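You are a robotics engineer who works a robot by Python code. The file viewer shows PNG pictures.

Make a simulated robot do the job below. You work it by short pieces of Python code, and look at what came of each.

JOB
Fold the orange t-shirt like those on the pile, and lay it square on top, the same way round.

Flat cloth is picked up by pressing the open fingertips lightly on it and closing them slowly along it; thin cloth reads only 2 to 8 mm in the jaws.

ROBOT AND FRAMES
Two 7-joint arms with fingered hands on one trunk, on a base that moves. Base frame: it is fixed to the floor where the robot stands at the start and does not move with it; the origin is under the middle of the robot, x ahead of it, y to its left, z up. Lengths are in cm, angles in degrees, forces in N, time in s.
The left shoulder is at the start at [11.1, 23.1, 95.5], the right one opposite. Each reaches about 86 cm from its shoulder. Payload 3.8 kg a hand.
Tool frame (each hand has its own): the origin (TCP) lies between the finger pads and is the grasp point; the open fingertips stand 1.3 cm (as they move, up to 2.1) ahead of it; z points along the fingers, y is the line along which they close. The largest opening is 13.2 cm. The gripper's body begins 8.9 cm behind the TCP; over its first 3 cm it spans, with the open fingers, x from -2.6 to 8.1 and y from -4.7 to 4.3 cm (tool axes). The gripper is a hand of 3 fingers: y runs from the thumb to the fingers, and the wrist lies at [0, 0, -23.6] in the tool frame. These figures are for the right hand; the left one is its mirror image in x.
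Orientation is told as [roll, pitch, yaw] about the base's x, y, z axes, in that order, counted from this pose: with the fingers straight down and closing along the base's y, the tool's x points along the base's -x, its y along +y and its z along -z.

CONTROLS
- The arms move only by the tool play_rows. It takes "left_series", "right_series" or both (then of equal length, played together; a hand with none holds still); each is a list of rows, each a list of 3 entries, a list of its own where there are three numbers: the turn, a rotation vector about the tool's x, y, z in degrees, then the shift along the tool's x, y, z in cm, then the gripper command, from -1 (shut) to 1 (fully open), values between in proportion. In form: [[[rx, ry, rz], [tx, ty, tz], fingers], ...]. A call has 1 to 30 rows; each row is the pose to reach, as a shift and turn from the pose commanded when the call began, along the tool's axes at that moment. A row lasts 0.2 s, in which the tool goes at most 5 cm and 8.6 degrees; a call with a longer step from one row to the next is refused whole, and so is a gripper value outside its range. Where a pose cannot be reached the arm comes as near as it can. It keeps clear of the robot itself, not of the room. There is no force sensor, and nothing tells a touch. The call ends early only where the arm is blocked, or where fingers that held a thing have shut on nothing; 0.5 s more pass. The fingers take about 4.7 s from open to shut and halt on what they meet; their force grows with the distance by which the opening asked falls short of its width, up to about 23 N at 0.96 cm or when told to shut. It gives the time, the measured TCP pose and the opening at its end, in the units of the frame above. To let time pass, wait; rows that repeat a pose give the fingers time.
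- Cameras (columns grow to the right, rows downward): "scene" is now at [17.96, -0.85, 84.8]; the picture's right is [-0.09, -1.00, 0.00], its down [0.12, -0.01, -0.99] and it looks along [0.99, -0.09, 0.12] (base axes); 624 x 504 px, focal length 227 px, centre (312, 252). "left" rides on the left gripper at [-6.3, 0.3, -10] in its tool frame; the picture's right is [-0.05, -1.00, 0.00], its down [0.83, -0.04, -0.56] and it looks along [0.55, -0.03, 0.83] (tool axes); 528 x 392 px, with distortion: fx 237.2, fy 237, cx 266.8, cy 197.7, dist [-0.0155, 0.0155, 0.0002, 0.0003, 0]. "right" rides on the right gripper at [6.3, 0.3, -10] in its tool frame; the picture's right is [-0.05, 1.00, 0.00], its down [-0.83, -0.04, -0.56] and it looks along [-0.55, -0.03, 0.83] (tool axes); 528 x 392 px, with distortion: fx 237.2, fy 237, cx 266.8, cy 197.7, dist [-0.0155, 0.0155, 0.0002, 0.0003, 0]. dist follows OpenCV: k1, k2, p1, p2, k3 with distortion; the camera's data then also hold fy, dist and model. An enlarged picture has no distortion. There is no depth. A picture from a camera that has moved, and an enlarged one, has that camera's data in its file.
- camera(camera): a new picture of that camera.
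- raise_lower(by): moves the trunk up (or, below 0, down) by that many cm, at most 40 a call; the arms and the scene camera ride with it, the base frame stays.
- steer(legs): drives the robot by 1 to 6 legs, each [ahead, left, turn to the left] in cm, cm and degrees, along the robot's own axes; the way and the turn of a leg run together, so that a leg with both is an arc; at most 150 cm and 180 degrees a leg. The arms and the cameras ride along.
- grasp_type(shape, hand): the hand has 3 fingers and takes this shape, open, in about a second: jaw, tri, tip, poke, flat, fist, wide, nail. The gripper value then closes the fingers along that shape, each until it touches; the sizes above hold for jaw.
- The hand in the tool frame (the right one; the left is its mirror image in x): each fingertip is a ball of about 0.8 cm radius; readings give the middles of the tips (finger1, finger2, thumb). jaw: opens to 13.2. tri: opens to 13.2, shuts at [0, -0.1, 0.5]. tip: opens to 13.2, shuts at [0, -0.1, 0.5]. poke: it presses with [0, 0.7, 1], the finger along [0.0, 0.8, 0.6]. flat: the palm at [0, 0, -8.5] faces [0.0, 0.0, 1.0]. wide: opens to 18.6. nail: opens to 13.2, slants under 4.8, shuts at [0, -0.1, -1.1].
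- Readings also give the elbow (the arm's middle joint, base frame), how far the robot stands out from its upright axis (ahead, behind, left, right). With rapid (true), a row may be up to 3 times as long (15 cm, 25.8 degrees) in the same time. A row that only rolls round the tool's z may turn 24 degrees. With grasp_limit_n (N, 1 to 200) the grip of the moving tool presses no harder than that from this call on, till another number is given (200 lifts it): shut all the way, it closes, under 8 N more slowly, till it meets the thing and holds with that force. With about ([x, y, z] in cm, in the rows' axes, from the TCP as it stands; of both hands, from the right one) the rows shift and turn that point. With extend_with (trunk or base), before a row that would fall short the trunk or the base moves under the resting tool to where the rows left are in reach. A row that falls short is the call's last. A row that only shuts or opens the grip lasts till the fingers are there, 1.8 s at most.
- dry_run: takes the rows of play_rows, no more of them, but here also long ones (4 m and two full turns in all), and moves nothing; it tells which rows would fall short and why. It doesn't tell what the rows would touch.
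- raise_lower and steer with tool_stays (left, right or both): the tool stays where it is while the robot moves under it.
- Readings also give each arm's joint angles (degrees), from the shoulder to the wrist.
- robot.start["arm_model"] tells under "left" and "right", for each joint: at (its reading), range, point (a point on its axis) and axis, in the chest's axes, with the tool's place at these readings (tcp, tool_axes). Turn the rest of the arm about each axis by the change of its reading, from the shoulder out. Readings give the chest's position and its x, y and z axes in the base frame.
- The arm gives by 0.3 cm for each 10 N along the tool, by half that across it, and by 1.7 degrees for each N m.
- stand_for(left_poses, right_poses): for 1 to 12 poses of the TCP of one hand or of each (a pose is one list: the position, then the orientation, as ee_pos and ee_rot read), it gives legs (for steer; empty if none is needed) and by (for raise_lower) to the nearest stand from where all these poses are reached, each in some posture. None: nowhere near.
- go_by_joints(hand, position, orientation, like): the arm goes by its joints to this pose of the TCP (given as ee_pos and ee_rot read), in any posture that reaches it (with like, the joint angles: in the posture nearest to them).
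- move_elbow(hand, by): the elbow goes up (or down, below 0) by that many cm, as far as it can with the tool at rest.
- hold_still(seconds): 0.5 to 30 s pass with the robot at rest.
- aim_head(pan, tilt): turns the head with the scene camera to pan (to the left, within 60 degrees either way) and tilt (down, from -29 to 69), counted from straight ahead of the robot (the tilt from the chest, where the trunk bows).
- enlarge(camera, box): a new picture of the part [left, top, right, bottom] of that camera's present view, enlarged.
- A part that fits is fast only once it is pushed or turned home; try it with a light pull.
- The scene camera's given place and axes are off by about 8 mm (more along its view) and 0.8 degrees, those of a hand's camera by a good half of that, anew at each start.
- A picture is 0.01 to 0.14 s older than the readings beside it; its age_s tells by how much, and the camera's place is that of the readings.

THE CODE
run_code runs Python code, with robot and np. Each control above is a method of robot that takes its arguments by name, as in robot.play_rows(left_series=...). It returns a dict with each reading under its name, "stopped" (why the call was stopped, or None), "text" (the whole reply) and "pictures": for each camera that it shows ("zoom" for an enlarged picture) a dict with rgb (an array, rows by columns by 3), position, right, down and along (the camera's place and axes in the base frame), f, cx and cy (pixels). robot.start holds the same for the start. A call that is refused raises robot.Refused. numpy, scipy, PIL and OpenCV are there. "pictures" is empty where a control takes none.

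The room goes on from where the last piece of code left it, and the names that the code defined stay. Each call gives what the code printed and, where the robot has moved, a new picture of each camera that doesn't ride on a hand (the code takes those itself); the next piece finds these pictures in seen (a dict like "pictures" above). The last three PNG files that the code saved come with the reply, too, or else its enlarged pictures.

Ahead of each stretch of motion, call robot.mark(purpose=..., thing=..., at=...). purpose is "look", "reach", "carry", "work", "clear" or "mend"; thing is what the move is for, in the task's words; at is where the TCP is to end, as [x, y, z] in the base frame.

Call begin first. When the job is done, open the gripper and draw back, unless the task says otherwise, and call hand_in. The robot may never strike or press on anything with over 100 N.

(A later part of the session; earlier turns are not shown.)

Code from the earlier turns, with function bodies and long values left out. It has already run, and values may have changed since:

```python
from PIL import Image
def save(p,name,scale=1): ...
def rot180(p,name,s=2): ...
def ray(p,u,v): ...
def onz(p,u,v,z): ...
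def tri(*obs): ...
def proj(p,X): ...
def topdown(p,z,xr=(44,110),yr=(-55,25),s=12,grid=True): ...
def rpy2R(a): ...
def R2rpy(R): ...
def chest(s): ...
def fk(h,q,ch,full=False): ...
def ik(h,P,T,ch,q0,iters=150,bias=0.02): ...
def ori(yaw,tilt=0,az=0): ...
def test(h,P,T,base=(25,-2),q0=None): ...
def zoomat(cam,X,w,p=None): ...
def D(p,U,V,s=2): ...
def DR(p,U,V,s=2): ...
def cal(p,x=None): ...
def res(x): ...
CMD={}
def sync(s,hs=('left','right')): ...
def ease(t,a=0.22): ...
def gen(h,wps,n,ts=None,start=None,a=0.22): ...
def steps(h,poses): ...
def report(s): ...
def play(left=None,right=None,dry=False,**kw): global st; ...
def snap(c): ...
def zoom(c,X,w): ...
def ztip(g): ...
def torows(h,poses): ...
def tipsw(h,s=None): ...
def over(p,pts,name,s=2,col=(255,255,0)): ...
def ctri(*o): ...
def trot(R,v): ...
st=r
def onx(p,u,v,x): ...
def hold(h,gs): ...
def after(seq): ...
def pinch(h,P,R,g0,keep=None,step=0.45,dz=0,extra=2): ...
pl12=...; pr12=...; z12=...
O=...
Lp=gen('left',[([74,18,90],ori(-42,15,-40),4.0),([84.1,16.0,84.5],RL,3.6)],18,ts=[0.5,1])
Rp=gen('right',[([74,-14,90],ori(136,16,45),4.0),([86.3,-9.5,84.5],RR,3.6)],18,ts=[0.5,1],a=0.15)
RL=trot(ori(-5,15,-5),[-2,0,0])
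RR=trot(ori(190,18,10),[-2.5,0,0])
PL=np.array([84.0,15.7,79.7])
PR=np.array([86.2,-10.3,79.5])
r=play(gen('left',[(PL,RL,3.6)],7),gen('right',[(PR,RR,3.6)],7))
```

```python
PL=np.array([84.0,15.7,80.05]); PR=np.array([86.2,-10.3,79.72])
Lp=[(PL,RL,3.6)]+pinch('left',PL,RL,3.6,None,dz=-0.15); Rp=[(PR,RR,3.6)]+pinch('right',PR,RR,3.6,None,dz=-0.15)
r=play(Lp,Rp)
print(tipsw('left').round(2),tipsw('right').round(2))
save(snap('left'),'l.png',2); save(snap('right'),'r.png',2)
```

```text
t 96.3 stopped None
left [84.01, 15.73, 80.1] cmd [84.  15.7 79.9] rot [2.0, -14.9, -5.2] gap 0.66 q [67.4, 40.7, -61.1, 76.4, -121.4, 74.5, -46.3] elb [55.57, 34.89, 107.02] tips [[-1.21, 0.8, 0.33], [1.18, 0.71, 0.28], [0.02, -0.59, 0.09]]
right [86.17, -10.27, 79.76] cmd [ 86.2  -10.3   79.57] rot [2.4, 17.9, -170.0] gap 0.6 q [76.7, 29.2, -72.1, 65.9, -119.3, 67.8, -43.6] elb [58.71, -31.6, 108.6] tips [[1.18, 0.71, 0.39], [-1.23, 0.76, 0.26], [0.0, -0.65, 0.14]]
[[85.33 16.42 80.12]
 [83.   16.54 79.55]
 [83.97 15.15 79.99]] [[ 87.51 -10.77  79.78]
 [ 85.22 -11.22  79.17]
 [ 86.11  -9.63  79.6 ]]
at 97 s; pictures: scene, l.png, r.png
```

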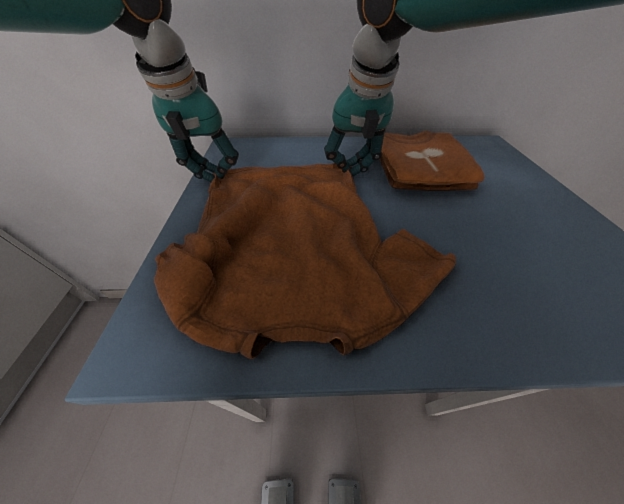

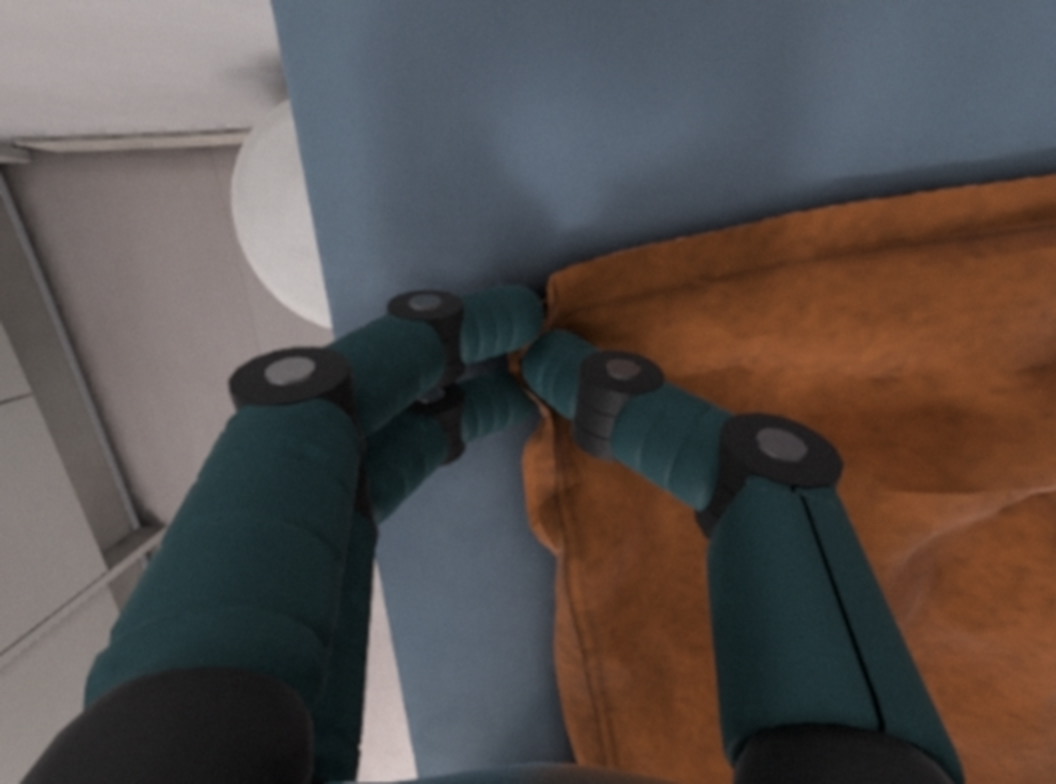

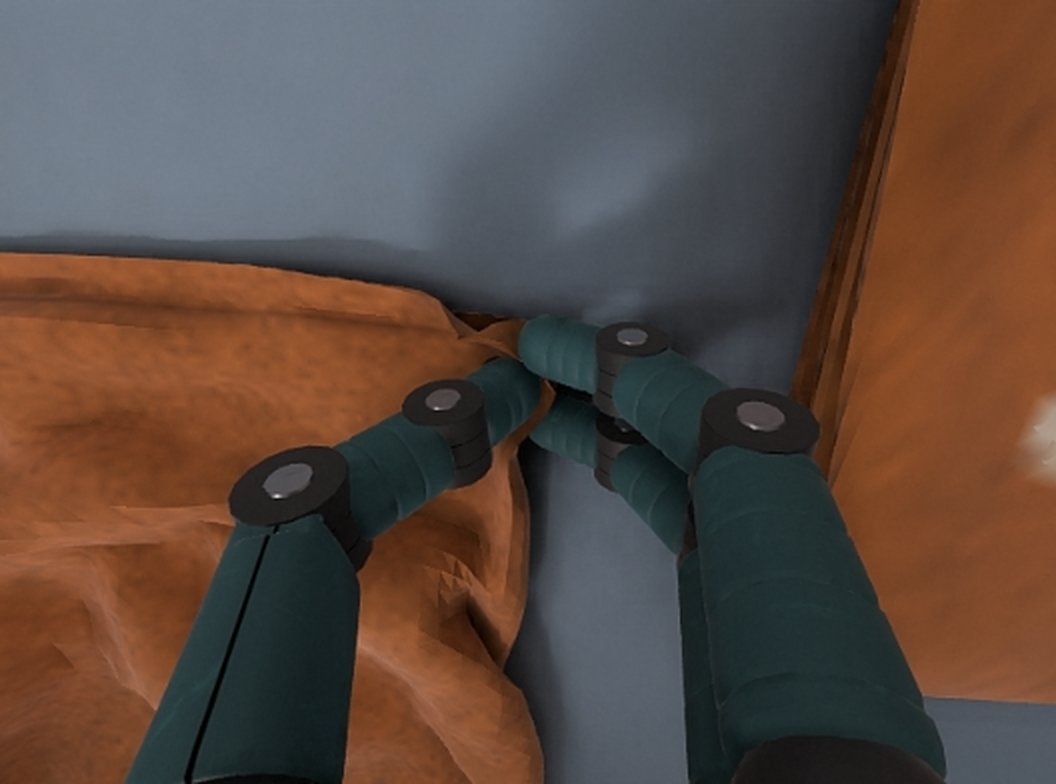

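```python
Lp=gen('left',[([83.5,15.5,84],ori(-5,16,-10),0),([78,14.0,94],ori(0,20,-30),0),([72,13.6,101.5],ori(0,24,-40),0)],16)
Rp=gen('right',[([85,-10.9,84],ori(188,18,12),0),([78.3,-12.8,93.7],ori(180,20,30),0),([72,-13.4,101.2],ori(180,24,40),0)],16)
r=play(Lp,Rp,dry=True)
if 'every row' in r['text']:
    robot.mark(purpose='work',thing='orange t-shirt, draw it flat by the hem',at=[72,-13.4,101.2])
    r=play(Lp,Rp)
    save(snap('left'),'l.png',2); save(snap('right'),'r.png',2); save(snap('scene'),'s.png',2)
```

```text
{'left': (np.float64(2.1), np.float64(1.79)), 'right': (np.float64(2.17), np.float64(2.13))}
every row is in reach
left fingertips at the last pose, as now bent (base frame): [[73.3, 14.3, 101.5], [71.0, 14.2, 100.7], [72.0, 13.1, 101.6]]
right fingertips at the last pose, as now bent (base frame): [[73.2, -13.9, 101.2], [70.9, -13.9, 100.4], [72.0, -12.8, 101.3]]
t 100.6 stopped None
left [71.98, 13.58, 101.57] cmd [ 72.   13.6 101.5] rot [-15.8, -18.0, 2.8] gap 0.33 q [68.4, 63.7, -41.1, 118.8, -100.5, 84.9, -23.7] elb [50.78, 44.91, 114.9] tips [[-1.17, 0.73, 0.31], [1.16, 0.78, 0.43], [0.05, -0.6, 0.13]]
right [71.96, -13.31, 101.29] cmd [ 72.  -13.4 101.2] rot [-16.0, 17.9, 177.4] gap 0.27 q [77.7, 60.9, -52.4, 118.0, -100.8, 80.4, -17.1] elb [53.31, -46.6, 117.29] tips [[1.18, 0.71, 0.39], [-1.19, 0.72, 0.46], [0.0, -0.44, 0.22]]
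at 101 s; pictures: scene, l.png, r.png, s.png
```

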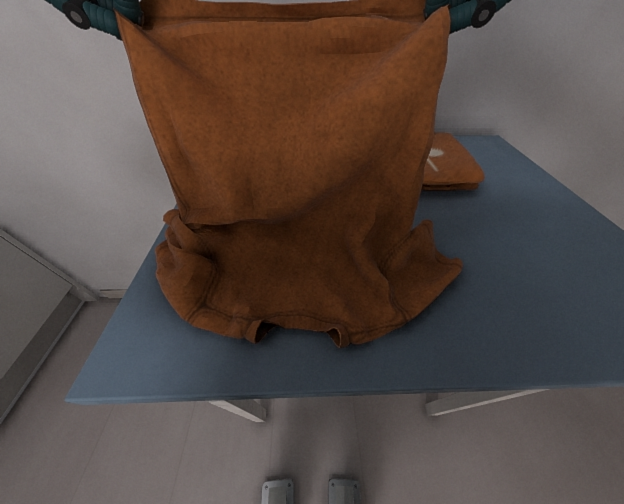

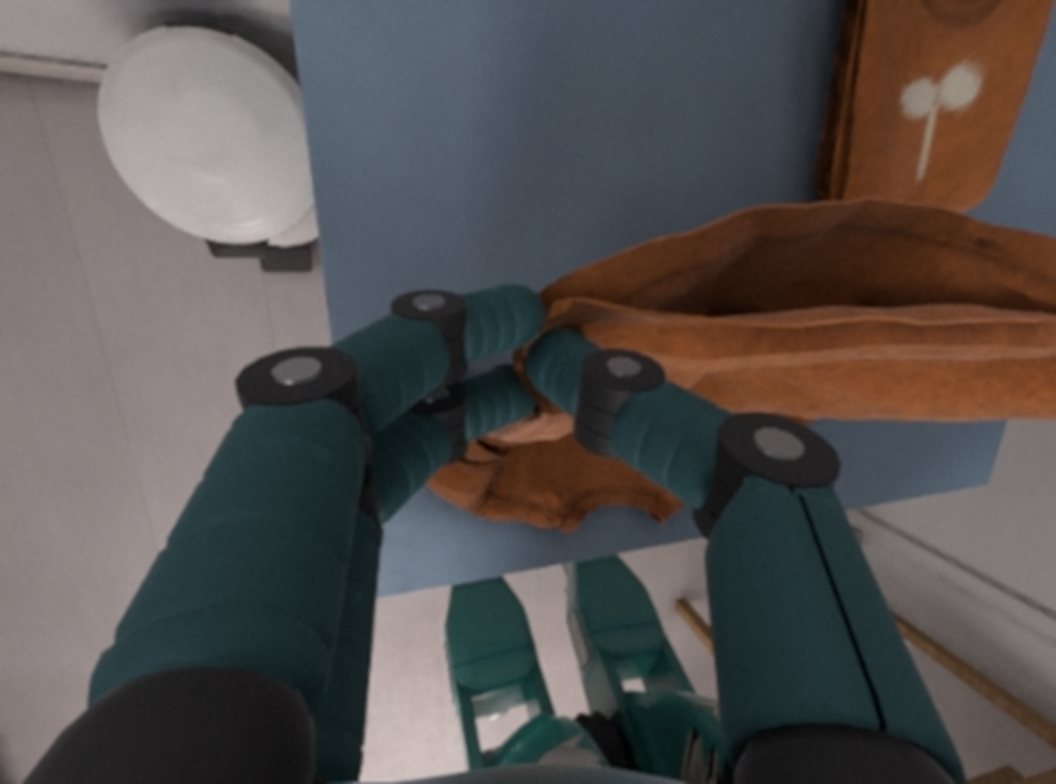

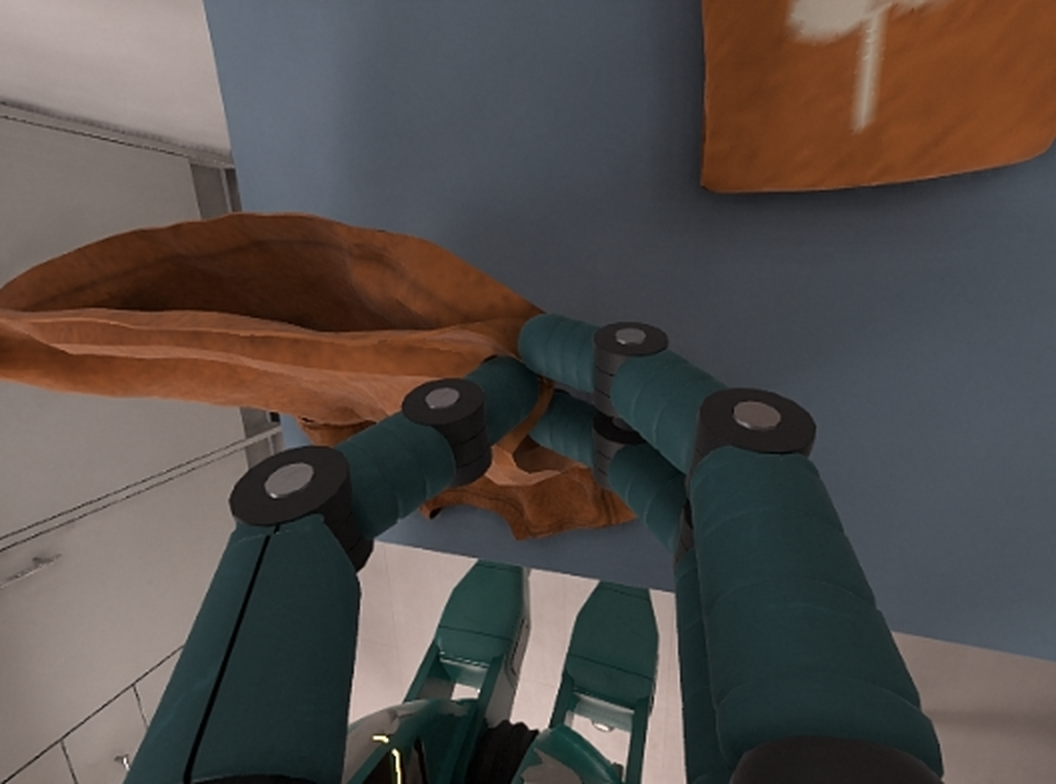

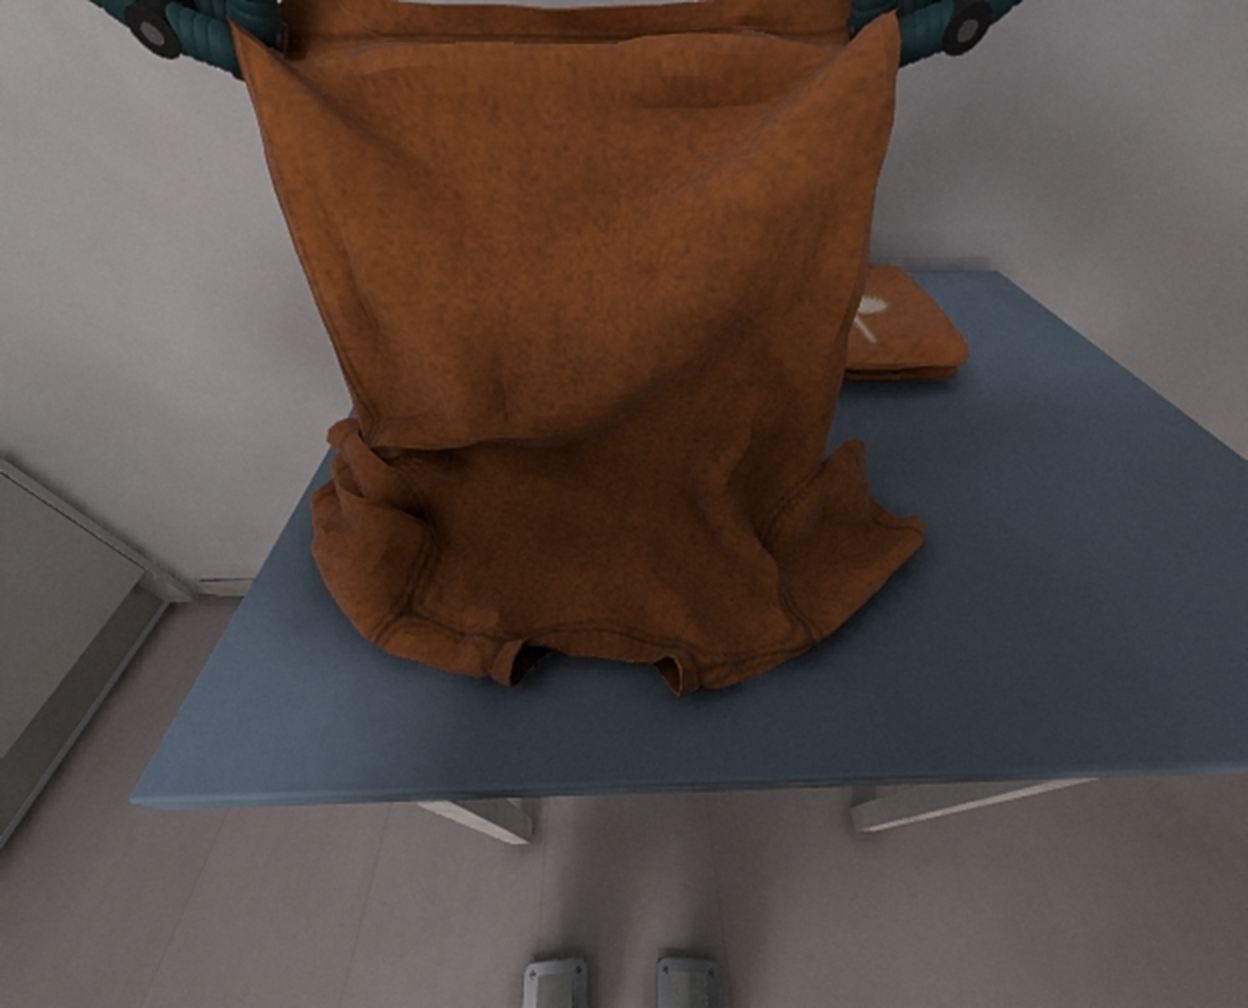

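```python
Lp=gen('left',[([66.5,13.0,109],ori(0,22,-55),0)],9)
Rp=gen('right',[([66.5,-13.4,108.7],ori(180,22,55),0)],9)
r=play(Lp,Rp,dry=True)
if 'every row' in r['text']:
    robot.mark(purpose='work',thing='orange t-shirt, draw it flat by the hem',at=[66.5,-13.4,108.7])
    r=play(Lp,Rp)
    save(snap('left'),'l.png',2); save(snap('right'),'r.png',2); save(snap('scene'),'s.png',2)
```

```text
{'left': (np.float64(1.33), np.float64(0.9)), 'right': (np.float64(1.32), np.float64(0.9))}
every row is in reach
left fingertips at the last pose, as now bent (base frame): [[67.8, 13.6, 108.7], [65.4, 13.5, 108.2], [66.5, 12.4, 109.1]]
right fingertips at the last pose, as now bent (base frame): [[67.8, -13.9, 108.4], [65.4, -13.9, 107.9], [66.5, -12.8, 108.7]]
t 103.8 stopped None
left [66.55, 13.04, 109.08] cmd [ 66.5  13.  109. ] rot [-18.3, -12.5, 2.0] gap 0.33 q [74.8, 67.1, -34.1, 121.9, -83.9, 92.0, -18.8] elb [50.61, 45.32, 118.69] tips [[-1.17, 0.73, 0.31], [1.16, 0.78, 0.43], [0.05, -0.6, 0.13]]
right [66.49, -13.37, 108.81] cmd [ 66.5 -13.4 108.7] rot [-18.3, 12.5, 177.9] gap 0.27 q [83.5, 65.1, -44.8, 121.9, -84.4, 86.9, -13.5] elb [52.41, -47.49, 121.21] tips [[1.18, 0.71, 0.39], [-1.19, 0.72, 0.46], [0.0, -0.44, 0.22]]
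at 105 s; pictures: scene, l.png, r.png, s.png
```

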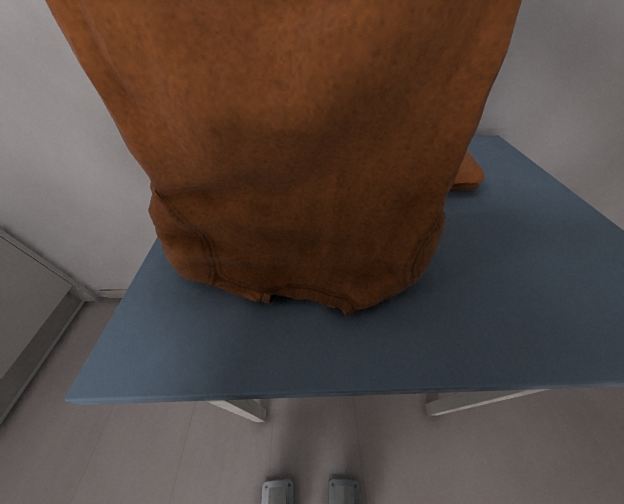

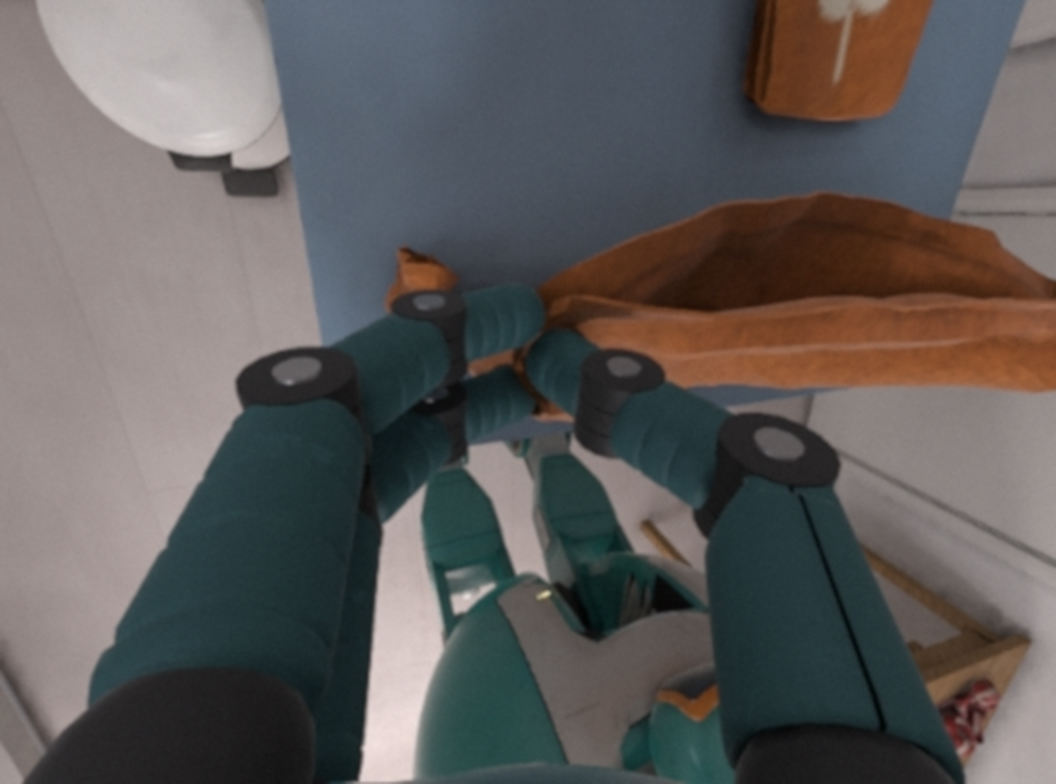

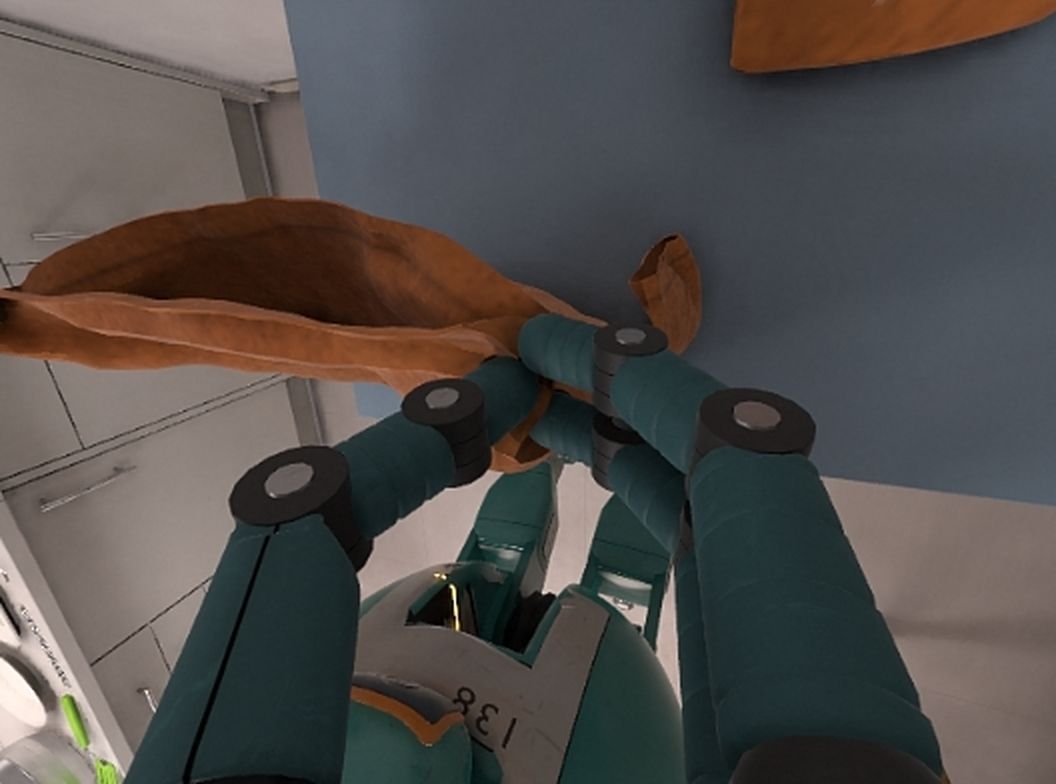

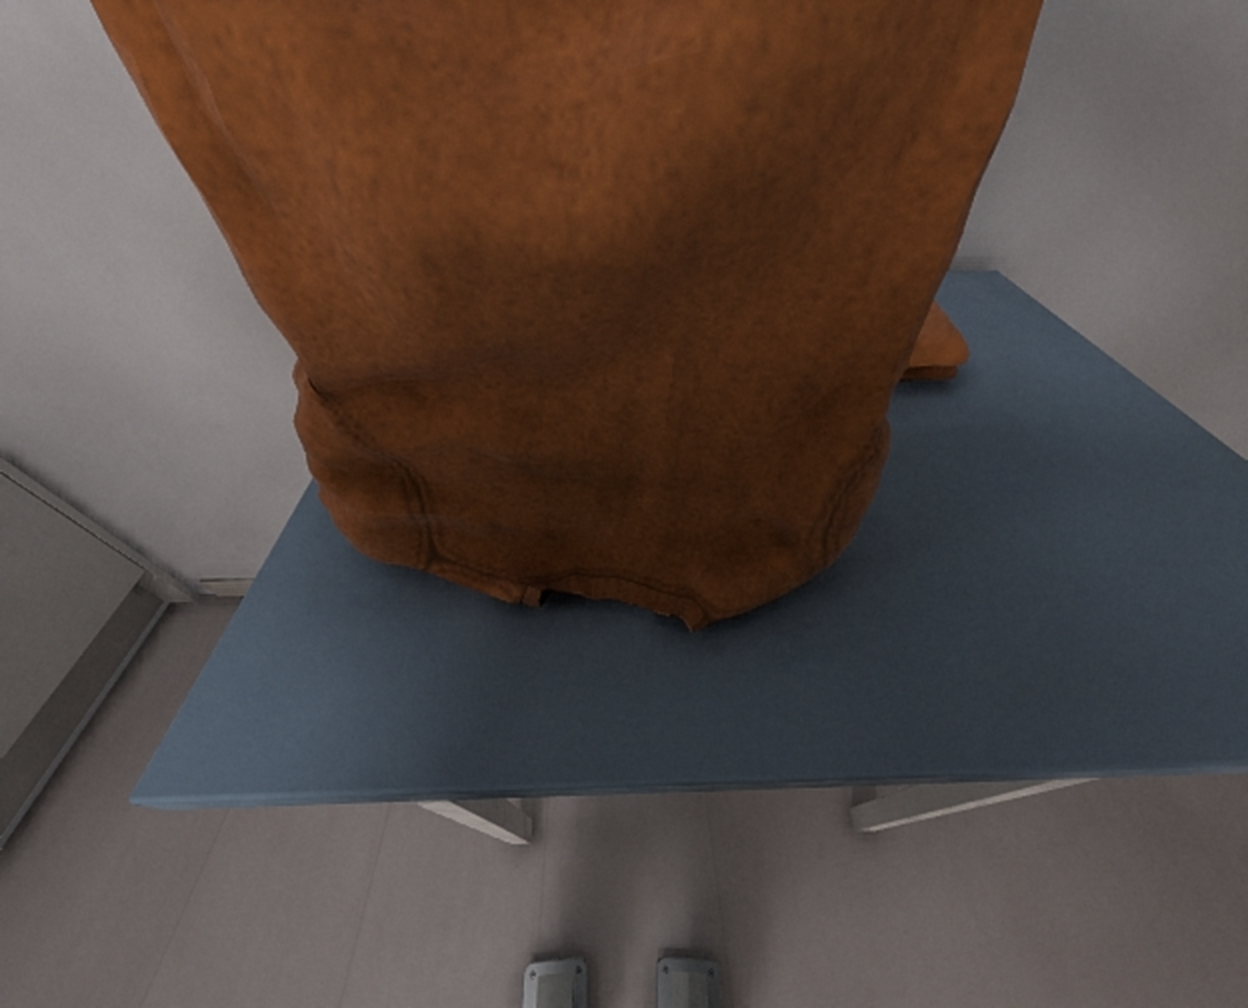

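```python
path=[(72,101.5,22,40,0),(82,91,24,20,0.3),(91,81.6,25,5,0.6)]
Lp=gen('left',[([x,13.0+d,z+0.3],ori(0,t,-a),0) for x,z,t,a,d in path],22)
Rp=gen('right',[([x,-13.4+d,z],ori(180,t,a),0) for x,z,t,a,d in path],22)
r=play(Lp,Rp,dry=True)
if 'every row' in r['text']:
    robot.mark(purpose='work',thing='orange t-shirt, lay it flat',at=[91,-12.8,81.6])
    r=play(Lp,Rp)
    pl14=snap('left'); pr14=snap('right'); z14=zoom('scene',[70,0,79],54)
    save(z14,'s.png',2); save(pr14,'r.png',2)
    Image.fromarray(topdown(cal(z14),78.8,xr=(50,98),yr=(-26,24),s=22)).save('t1.png')
```

```text
{'left': (np.float64(2.14), np.float64(1.34)), 'right': (np.float64(2.14), np.float64(1.34))}
every row is in reach
left fingertips at the last pose, as now bent (base frame): [[92.3, 14.3, 82.1], [90.1, 14.3, 81.1], [91.1, 13.0, 81.8]]
right fingertips at the last pose, as now bent (base frame): [[92.2, -13.5, 81.7], [90.0, -13.4, 80.7], [91.0, -12.3, 81.5]]
t 111.0 stopped None
left [90.98, 13.59, 82.0] cmd [91.  13.6 81.9] rot [-2.5, -25.1, 0.4] gap 0.33 q [70.5, 35.8, -60.2, 66.0, -125.8, 64.3, -44.4] elb [56.98, 31.99, 107.3] tips [[-1.17, 0.73, 0.31], [1.16, 0.78, 0.43], [0.05, -0.6, 0.13]]
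right [90.97, -12.77, 81.6] cmd [ 91.  -12.8  81.6] rot [-2.6, 24.8, 179.4] gap 0.27 q [76.1, 30.7, -68.5, 61.8, -122.8, 62.0, -38.7] elb [58.51, -32.5, 108.71] tips [[1.18, 0.71, 0.39], [-1.19, 0.72, 0.46], [0.0, -0.44, 0.22]]
at 111 s; pictures: scene, s.png, r.png, t1.png
```

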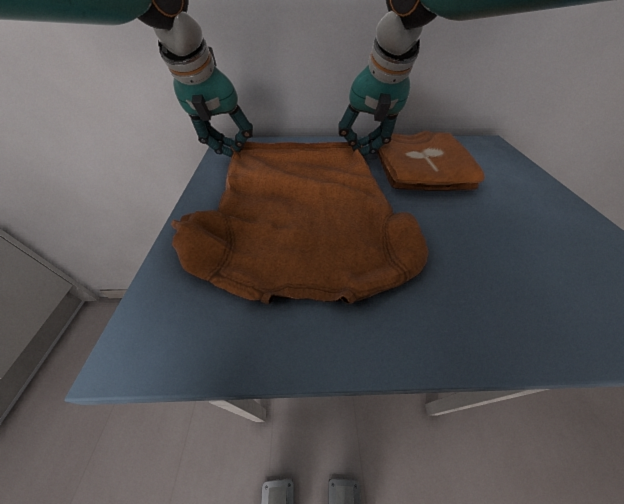

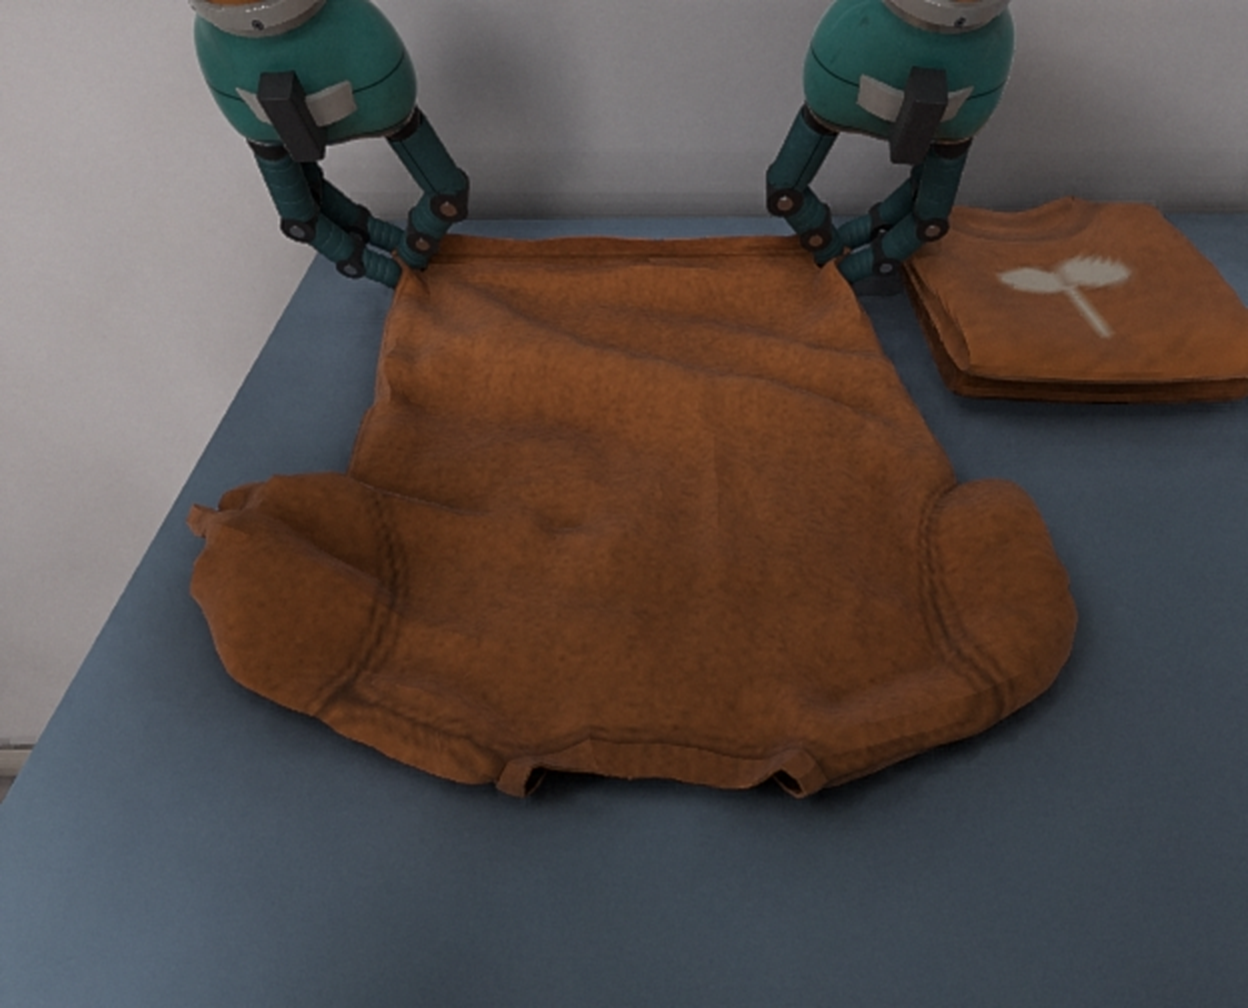

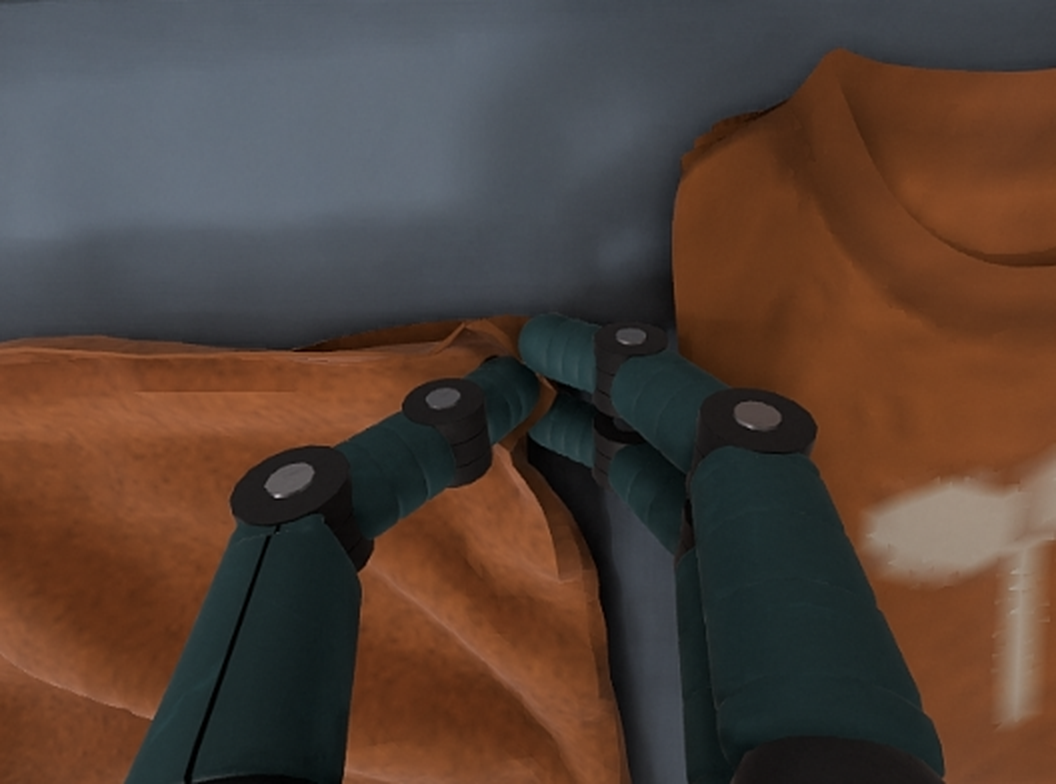

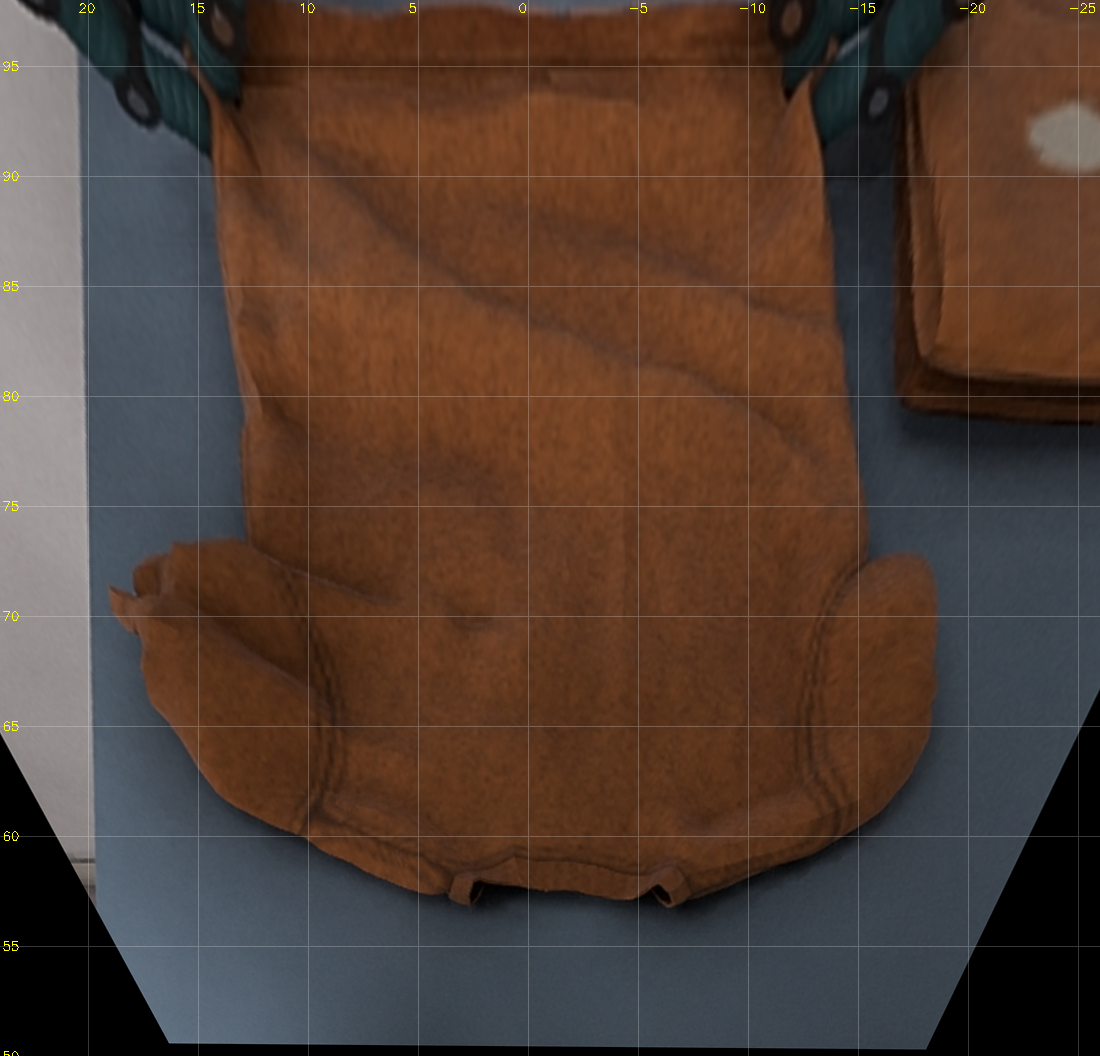

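```python
gs=[0,0.9,1.8,2.6,3.2]
PL0=CMD['left'][0].copy(); RL0=CMD['left'][1]
Lp=[(PL0+[0,-0.1*min(i,3),-0.4*min(i+1,3)],RL0,g) for i,g in enumerate(gs)]
Lp+=gen('left',[([89,13,86],ori(0,22,-5),3.6),([74,-3,90],ori(-2,12,-40),3.6),([65.3,-17.3,85],ori(-5,0,0),3.6)],23,start=Lp[-1])
Rp=[(CMD['right'][0],CMD['right'][1],0)]*5
Rp+=gen('right',[([91,-12.4,83.6],ori(180,32,35),0),([91,-12,84.3],ori(180,42,55),0)],23,start=Rp[-1])
r=play(Lp,Rp,dry=True)
ch=chest(st)
def segd(a,b,c,d):
    t=np.linspace(0,1,30); A=a+np.outer(t,b-a); B=c+np.outer(t,d-c); return np.sqrt(((A[:,None]-B[None])**2).sum(-1)).min()
def armclear(Lp,Rp,k=3):
    ql=st['left_joint angles']; qr=st['right_joint angles']; ch=chest(st)
    for i in list(range(0,len(Lp),k))+[len(Lp)-1]:
        ql,el,_,pl_=ik('left',Lp[i][0],Lp[i][1],ch,ql,iters=45,bias=0.005); qr,er,_,pr_=ik('right',Rp[i][0],Rp[i][1],ch,qr,iters=45,bias=0.005)
        SL=[(pl_[3],pl_[5]),(pl_[5],Lp[i][0]-8*Lp[i][1][:,2])]; SR=[(pr_[3],pr_[5]),(pr_[5],Rp[i][0]-8*Rp[i][1][:,2])]
        print(i,round(min(segd(*a,*b) for a in SL for b in SR),1),round(el,1),round(er,1),pl_[3].round(0),pl_[5].round(0),pr_[3].round(0),pr_[5].round(0))
armclear(Lp,Rp,5)
```

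```text
{'left': (np.float64(3.04), np.float64(1.96)), 'right': (np.float64(0.26), np.float64(1.8))}
every row is in reach
left fingertips at the last pose, as now bent (base frame): [[66.6, -16.7, 84.7], [64.2, -16.5, 84.7], [65.3, -17.9, 84.8]]
right fingertips at the last pose, as now bent (base frame): [[92.3, -12.5, 84.1], [90.1, -12.2, 83.2], [91.0, -11.4, 84.5]]
0 27.0 0.0 0.0 [ 57.  32. 109.] [ 81.  14. 103.] [ 59. -33. 110.] [ 81. -14. 103.]
5 26.7 0.0 0.0 [ 58.  32. 109.] [ 81.  14. 102.] [ 59. -33. 111.] [ 81. -14. 103.]
10 26.9 0.0 0.0 [ 58.  34. 114.] [ 79.  13. 109.] [ 59. -35. 111.] [ 81. -16. 104.]
15 21.8 0.0 0.0 [ 59.  32. 116.] [ 73.   6. 113.] [ 58. -37. 111.] [ 81. -19. 104.]
20 18.9 0.0 0.0 [ 61.  23. 116.] [ 68.  -5. 113.] [ 57. -38. 110.] [ 81. -22. 103.]
25 15.3 0.0 0.0 [ 59.  12. 115.] [ 66. -16. 109.] [ 56. -39. 109.] [ 82. -25. 102.]
27 14.7 0.0 0.0 [ 59.  11. 116.] [ 65. -17. 109.] [ 56. -39. 109.] [ 82. -25. 102.]
at 111 s; pictures: scene
```

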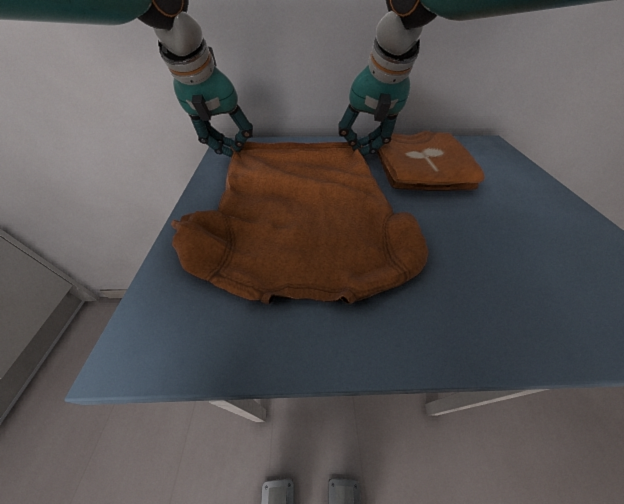

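```python
robot.mark(purpose='reach',thing='orange t-shirt, right-hand sleeve',at=[65.3,-17.3,85])
r=play(Lp,Rp)
pl15=snap('left'); z15=zoom('scene',[72,-2,79],54)
T=tipsw('left'); T[:,2]=79; over(pl15,T,'l.png'); save(z15,'s.png',2)
Image.fromarray(topdown(cal(pl15),79.3,xr=(54,78),yr=(-26,-4),s=32)).save('t1.png')
```

```text
t 117.5 stopped None
left [65.3, -17.26, 85.01] cmd [ 65.3 -17.3  85. ] rot [0.1, -0.2, -4.7] gap 3.51 q [82.8, 1.3, -65.4, 68.9, -113.4, 93.3, -14.7] elb [57.4, 11.62, 108.1] tips [[-1.13, 2.62, 0.47], [1.25, 2.6, 0.49], [0.04, -2.62, 0.4]]
right [90.95, -11.97, 84.35] cmd [ 91.  -12.   84.3] rot [-36.4, 22.4, 172.4] gap 0.27 q [65.0, 38.0, -51.7, 62.5, -93.9, 47.8, -66.7] elb [55.4, -38.32, 105.5] tips [[1.18, 0.71, 0.39], [-1.19, 0.72, 0.46], [0.0, -0.44, 0.22]]
at 118 s; pictures: scene, l.png, s.png, t1.png
```

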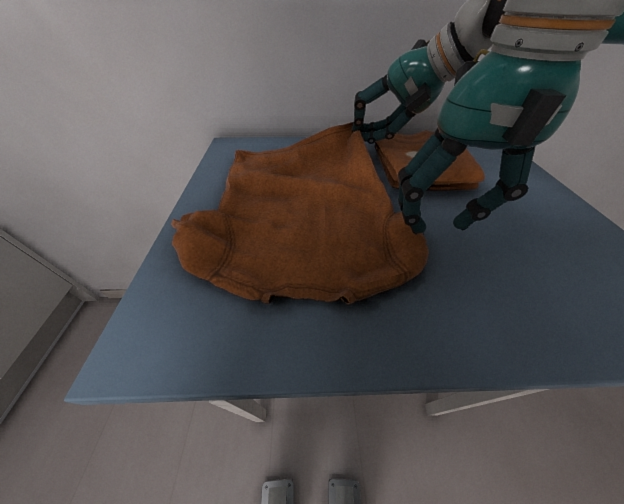

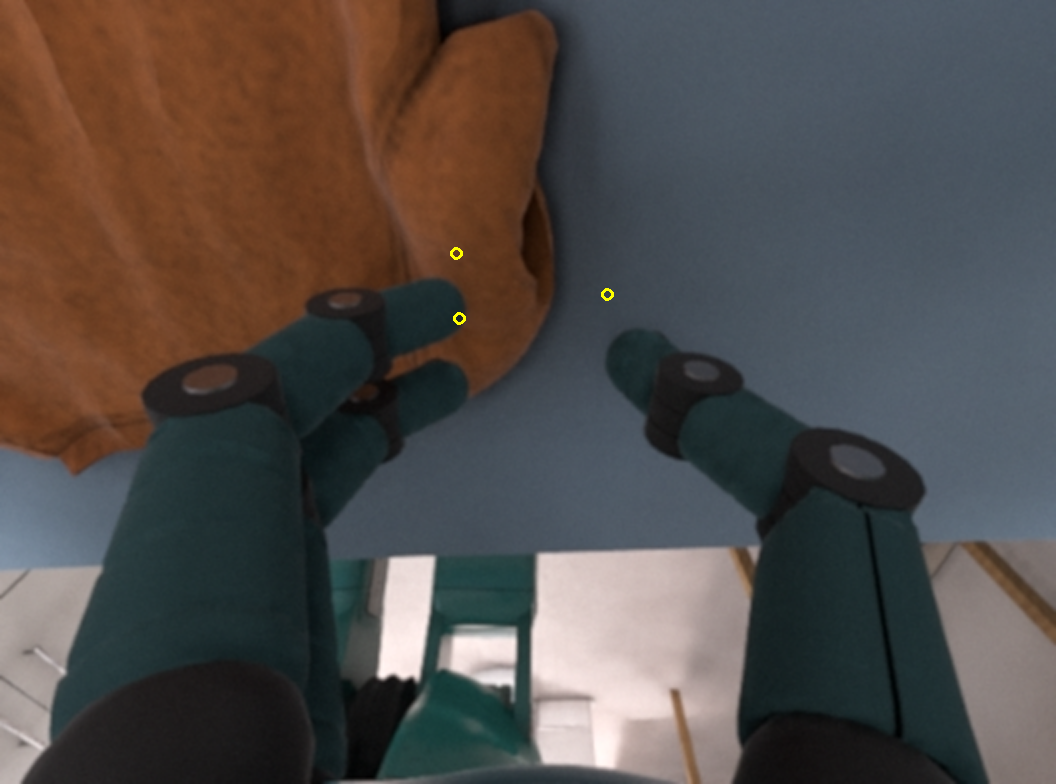

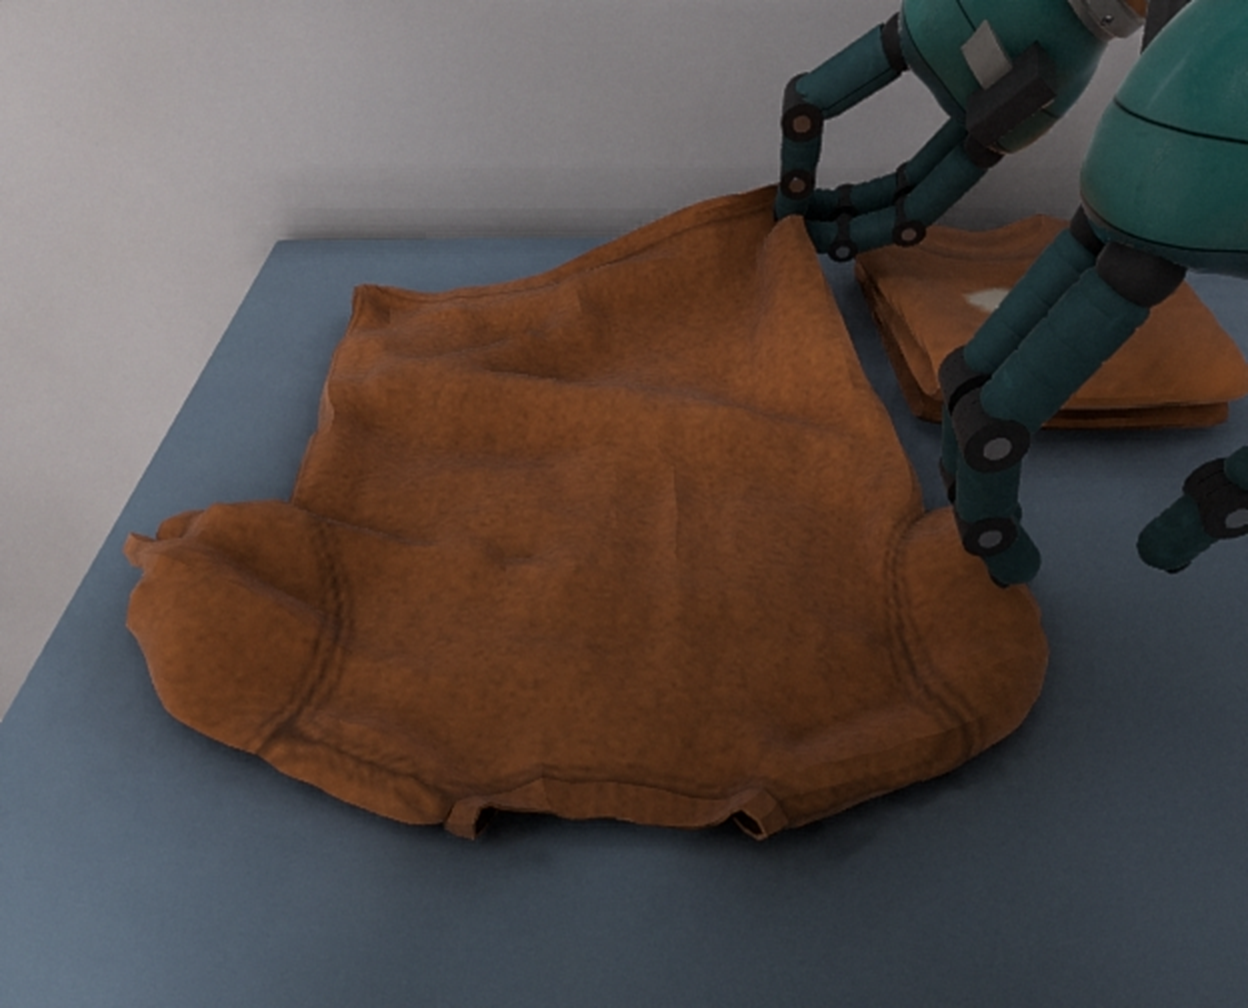

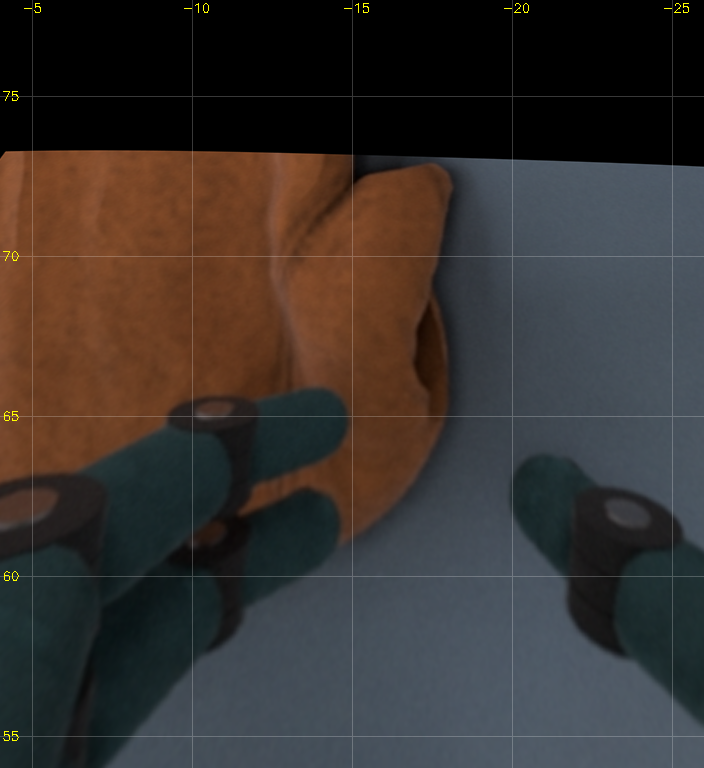

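```python
RL=trot(ori(-8),[-4,0,0]); PL=np.array([64.7,-16.8,80.0])
Lp=gen('left',[(PL,RL,3.6)],7)
Lp+=[Lp[-1]]+pinch('left',PL,RL,3.6,None,dz=-0.1)
robot.mark(purpose='reach',thing='orange t-shirt, right-hand sleeve',at=PL.tolist())
r=play(Lp)
save(snap('left'),'l.png',2); save(zoom('scene',[72,-2,79],54),'s.png',2)
```

```text
t 121.7 stopped None
left [64.74, -16.82, 80.01] cmd [ 64.7 -16.8  79.9] rot [4.0, -0.2, -8.0] gap 0.75 q [80.8, -2.1, -70.9, 63.0, -115.5, 90.4, -18.8] elb [56.2, 10.11, 106.49] tips [[-1.16, 0.91, 0.43], [1.23, 0.81, 0.3], [0.06, -0.45, 0.12]]
right [90.95, -11.99, 84.35] cmd [ 91.  -12.   84.3] rot [-36.3, 22.5, 172.4] gap 0.27 q [65.0, 38.0, -51.7, 62.5, -94.0, 47.8, -66.7] elb [55.4, -38.32, 105.5] tips [[1.18, 0.71, 0.39], [-1.19, 0.72, 0.46], [0.0, -0.44, 0.22]]
at 122 s; pictures: scene, l.png, s.png
```

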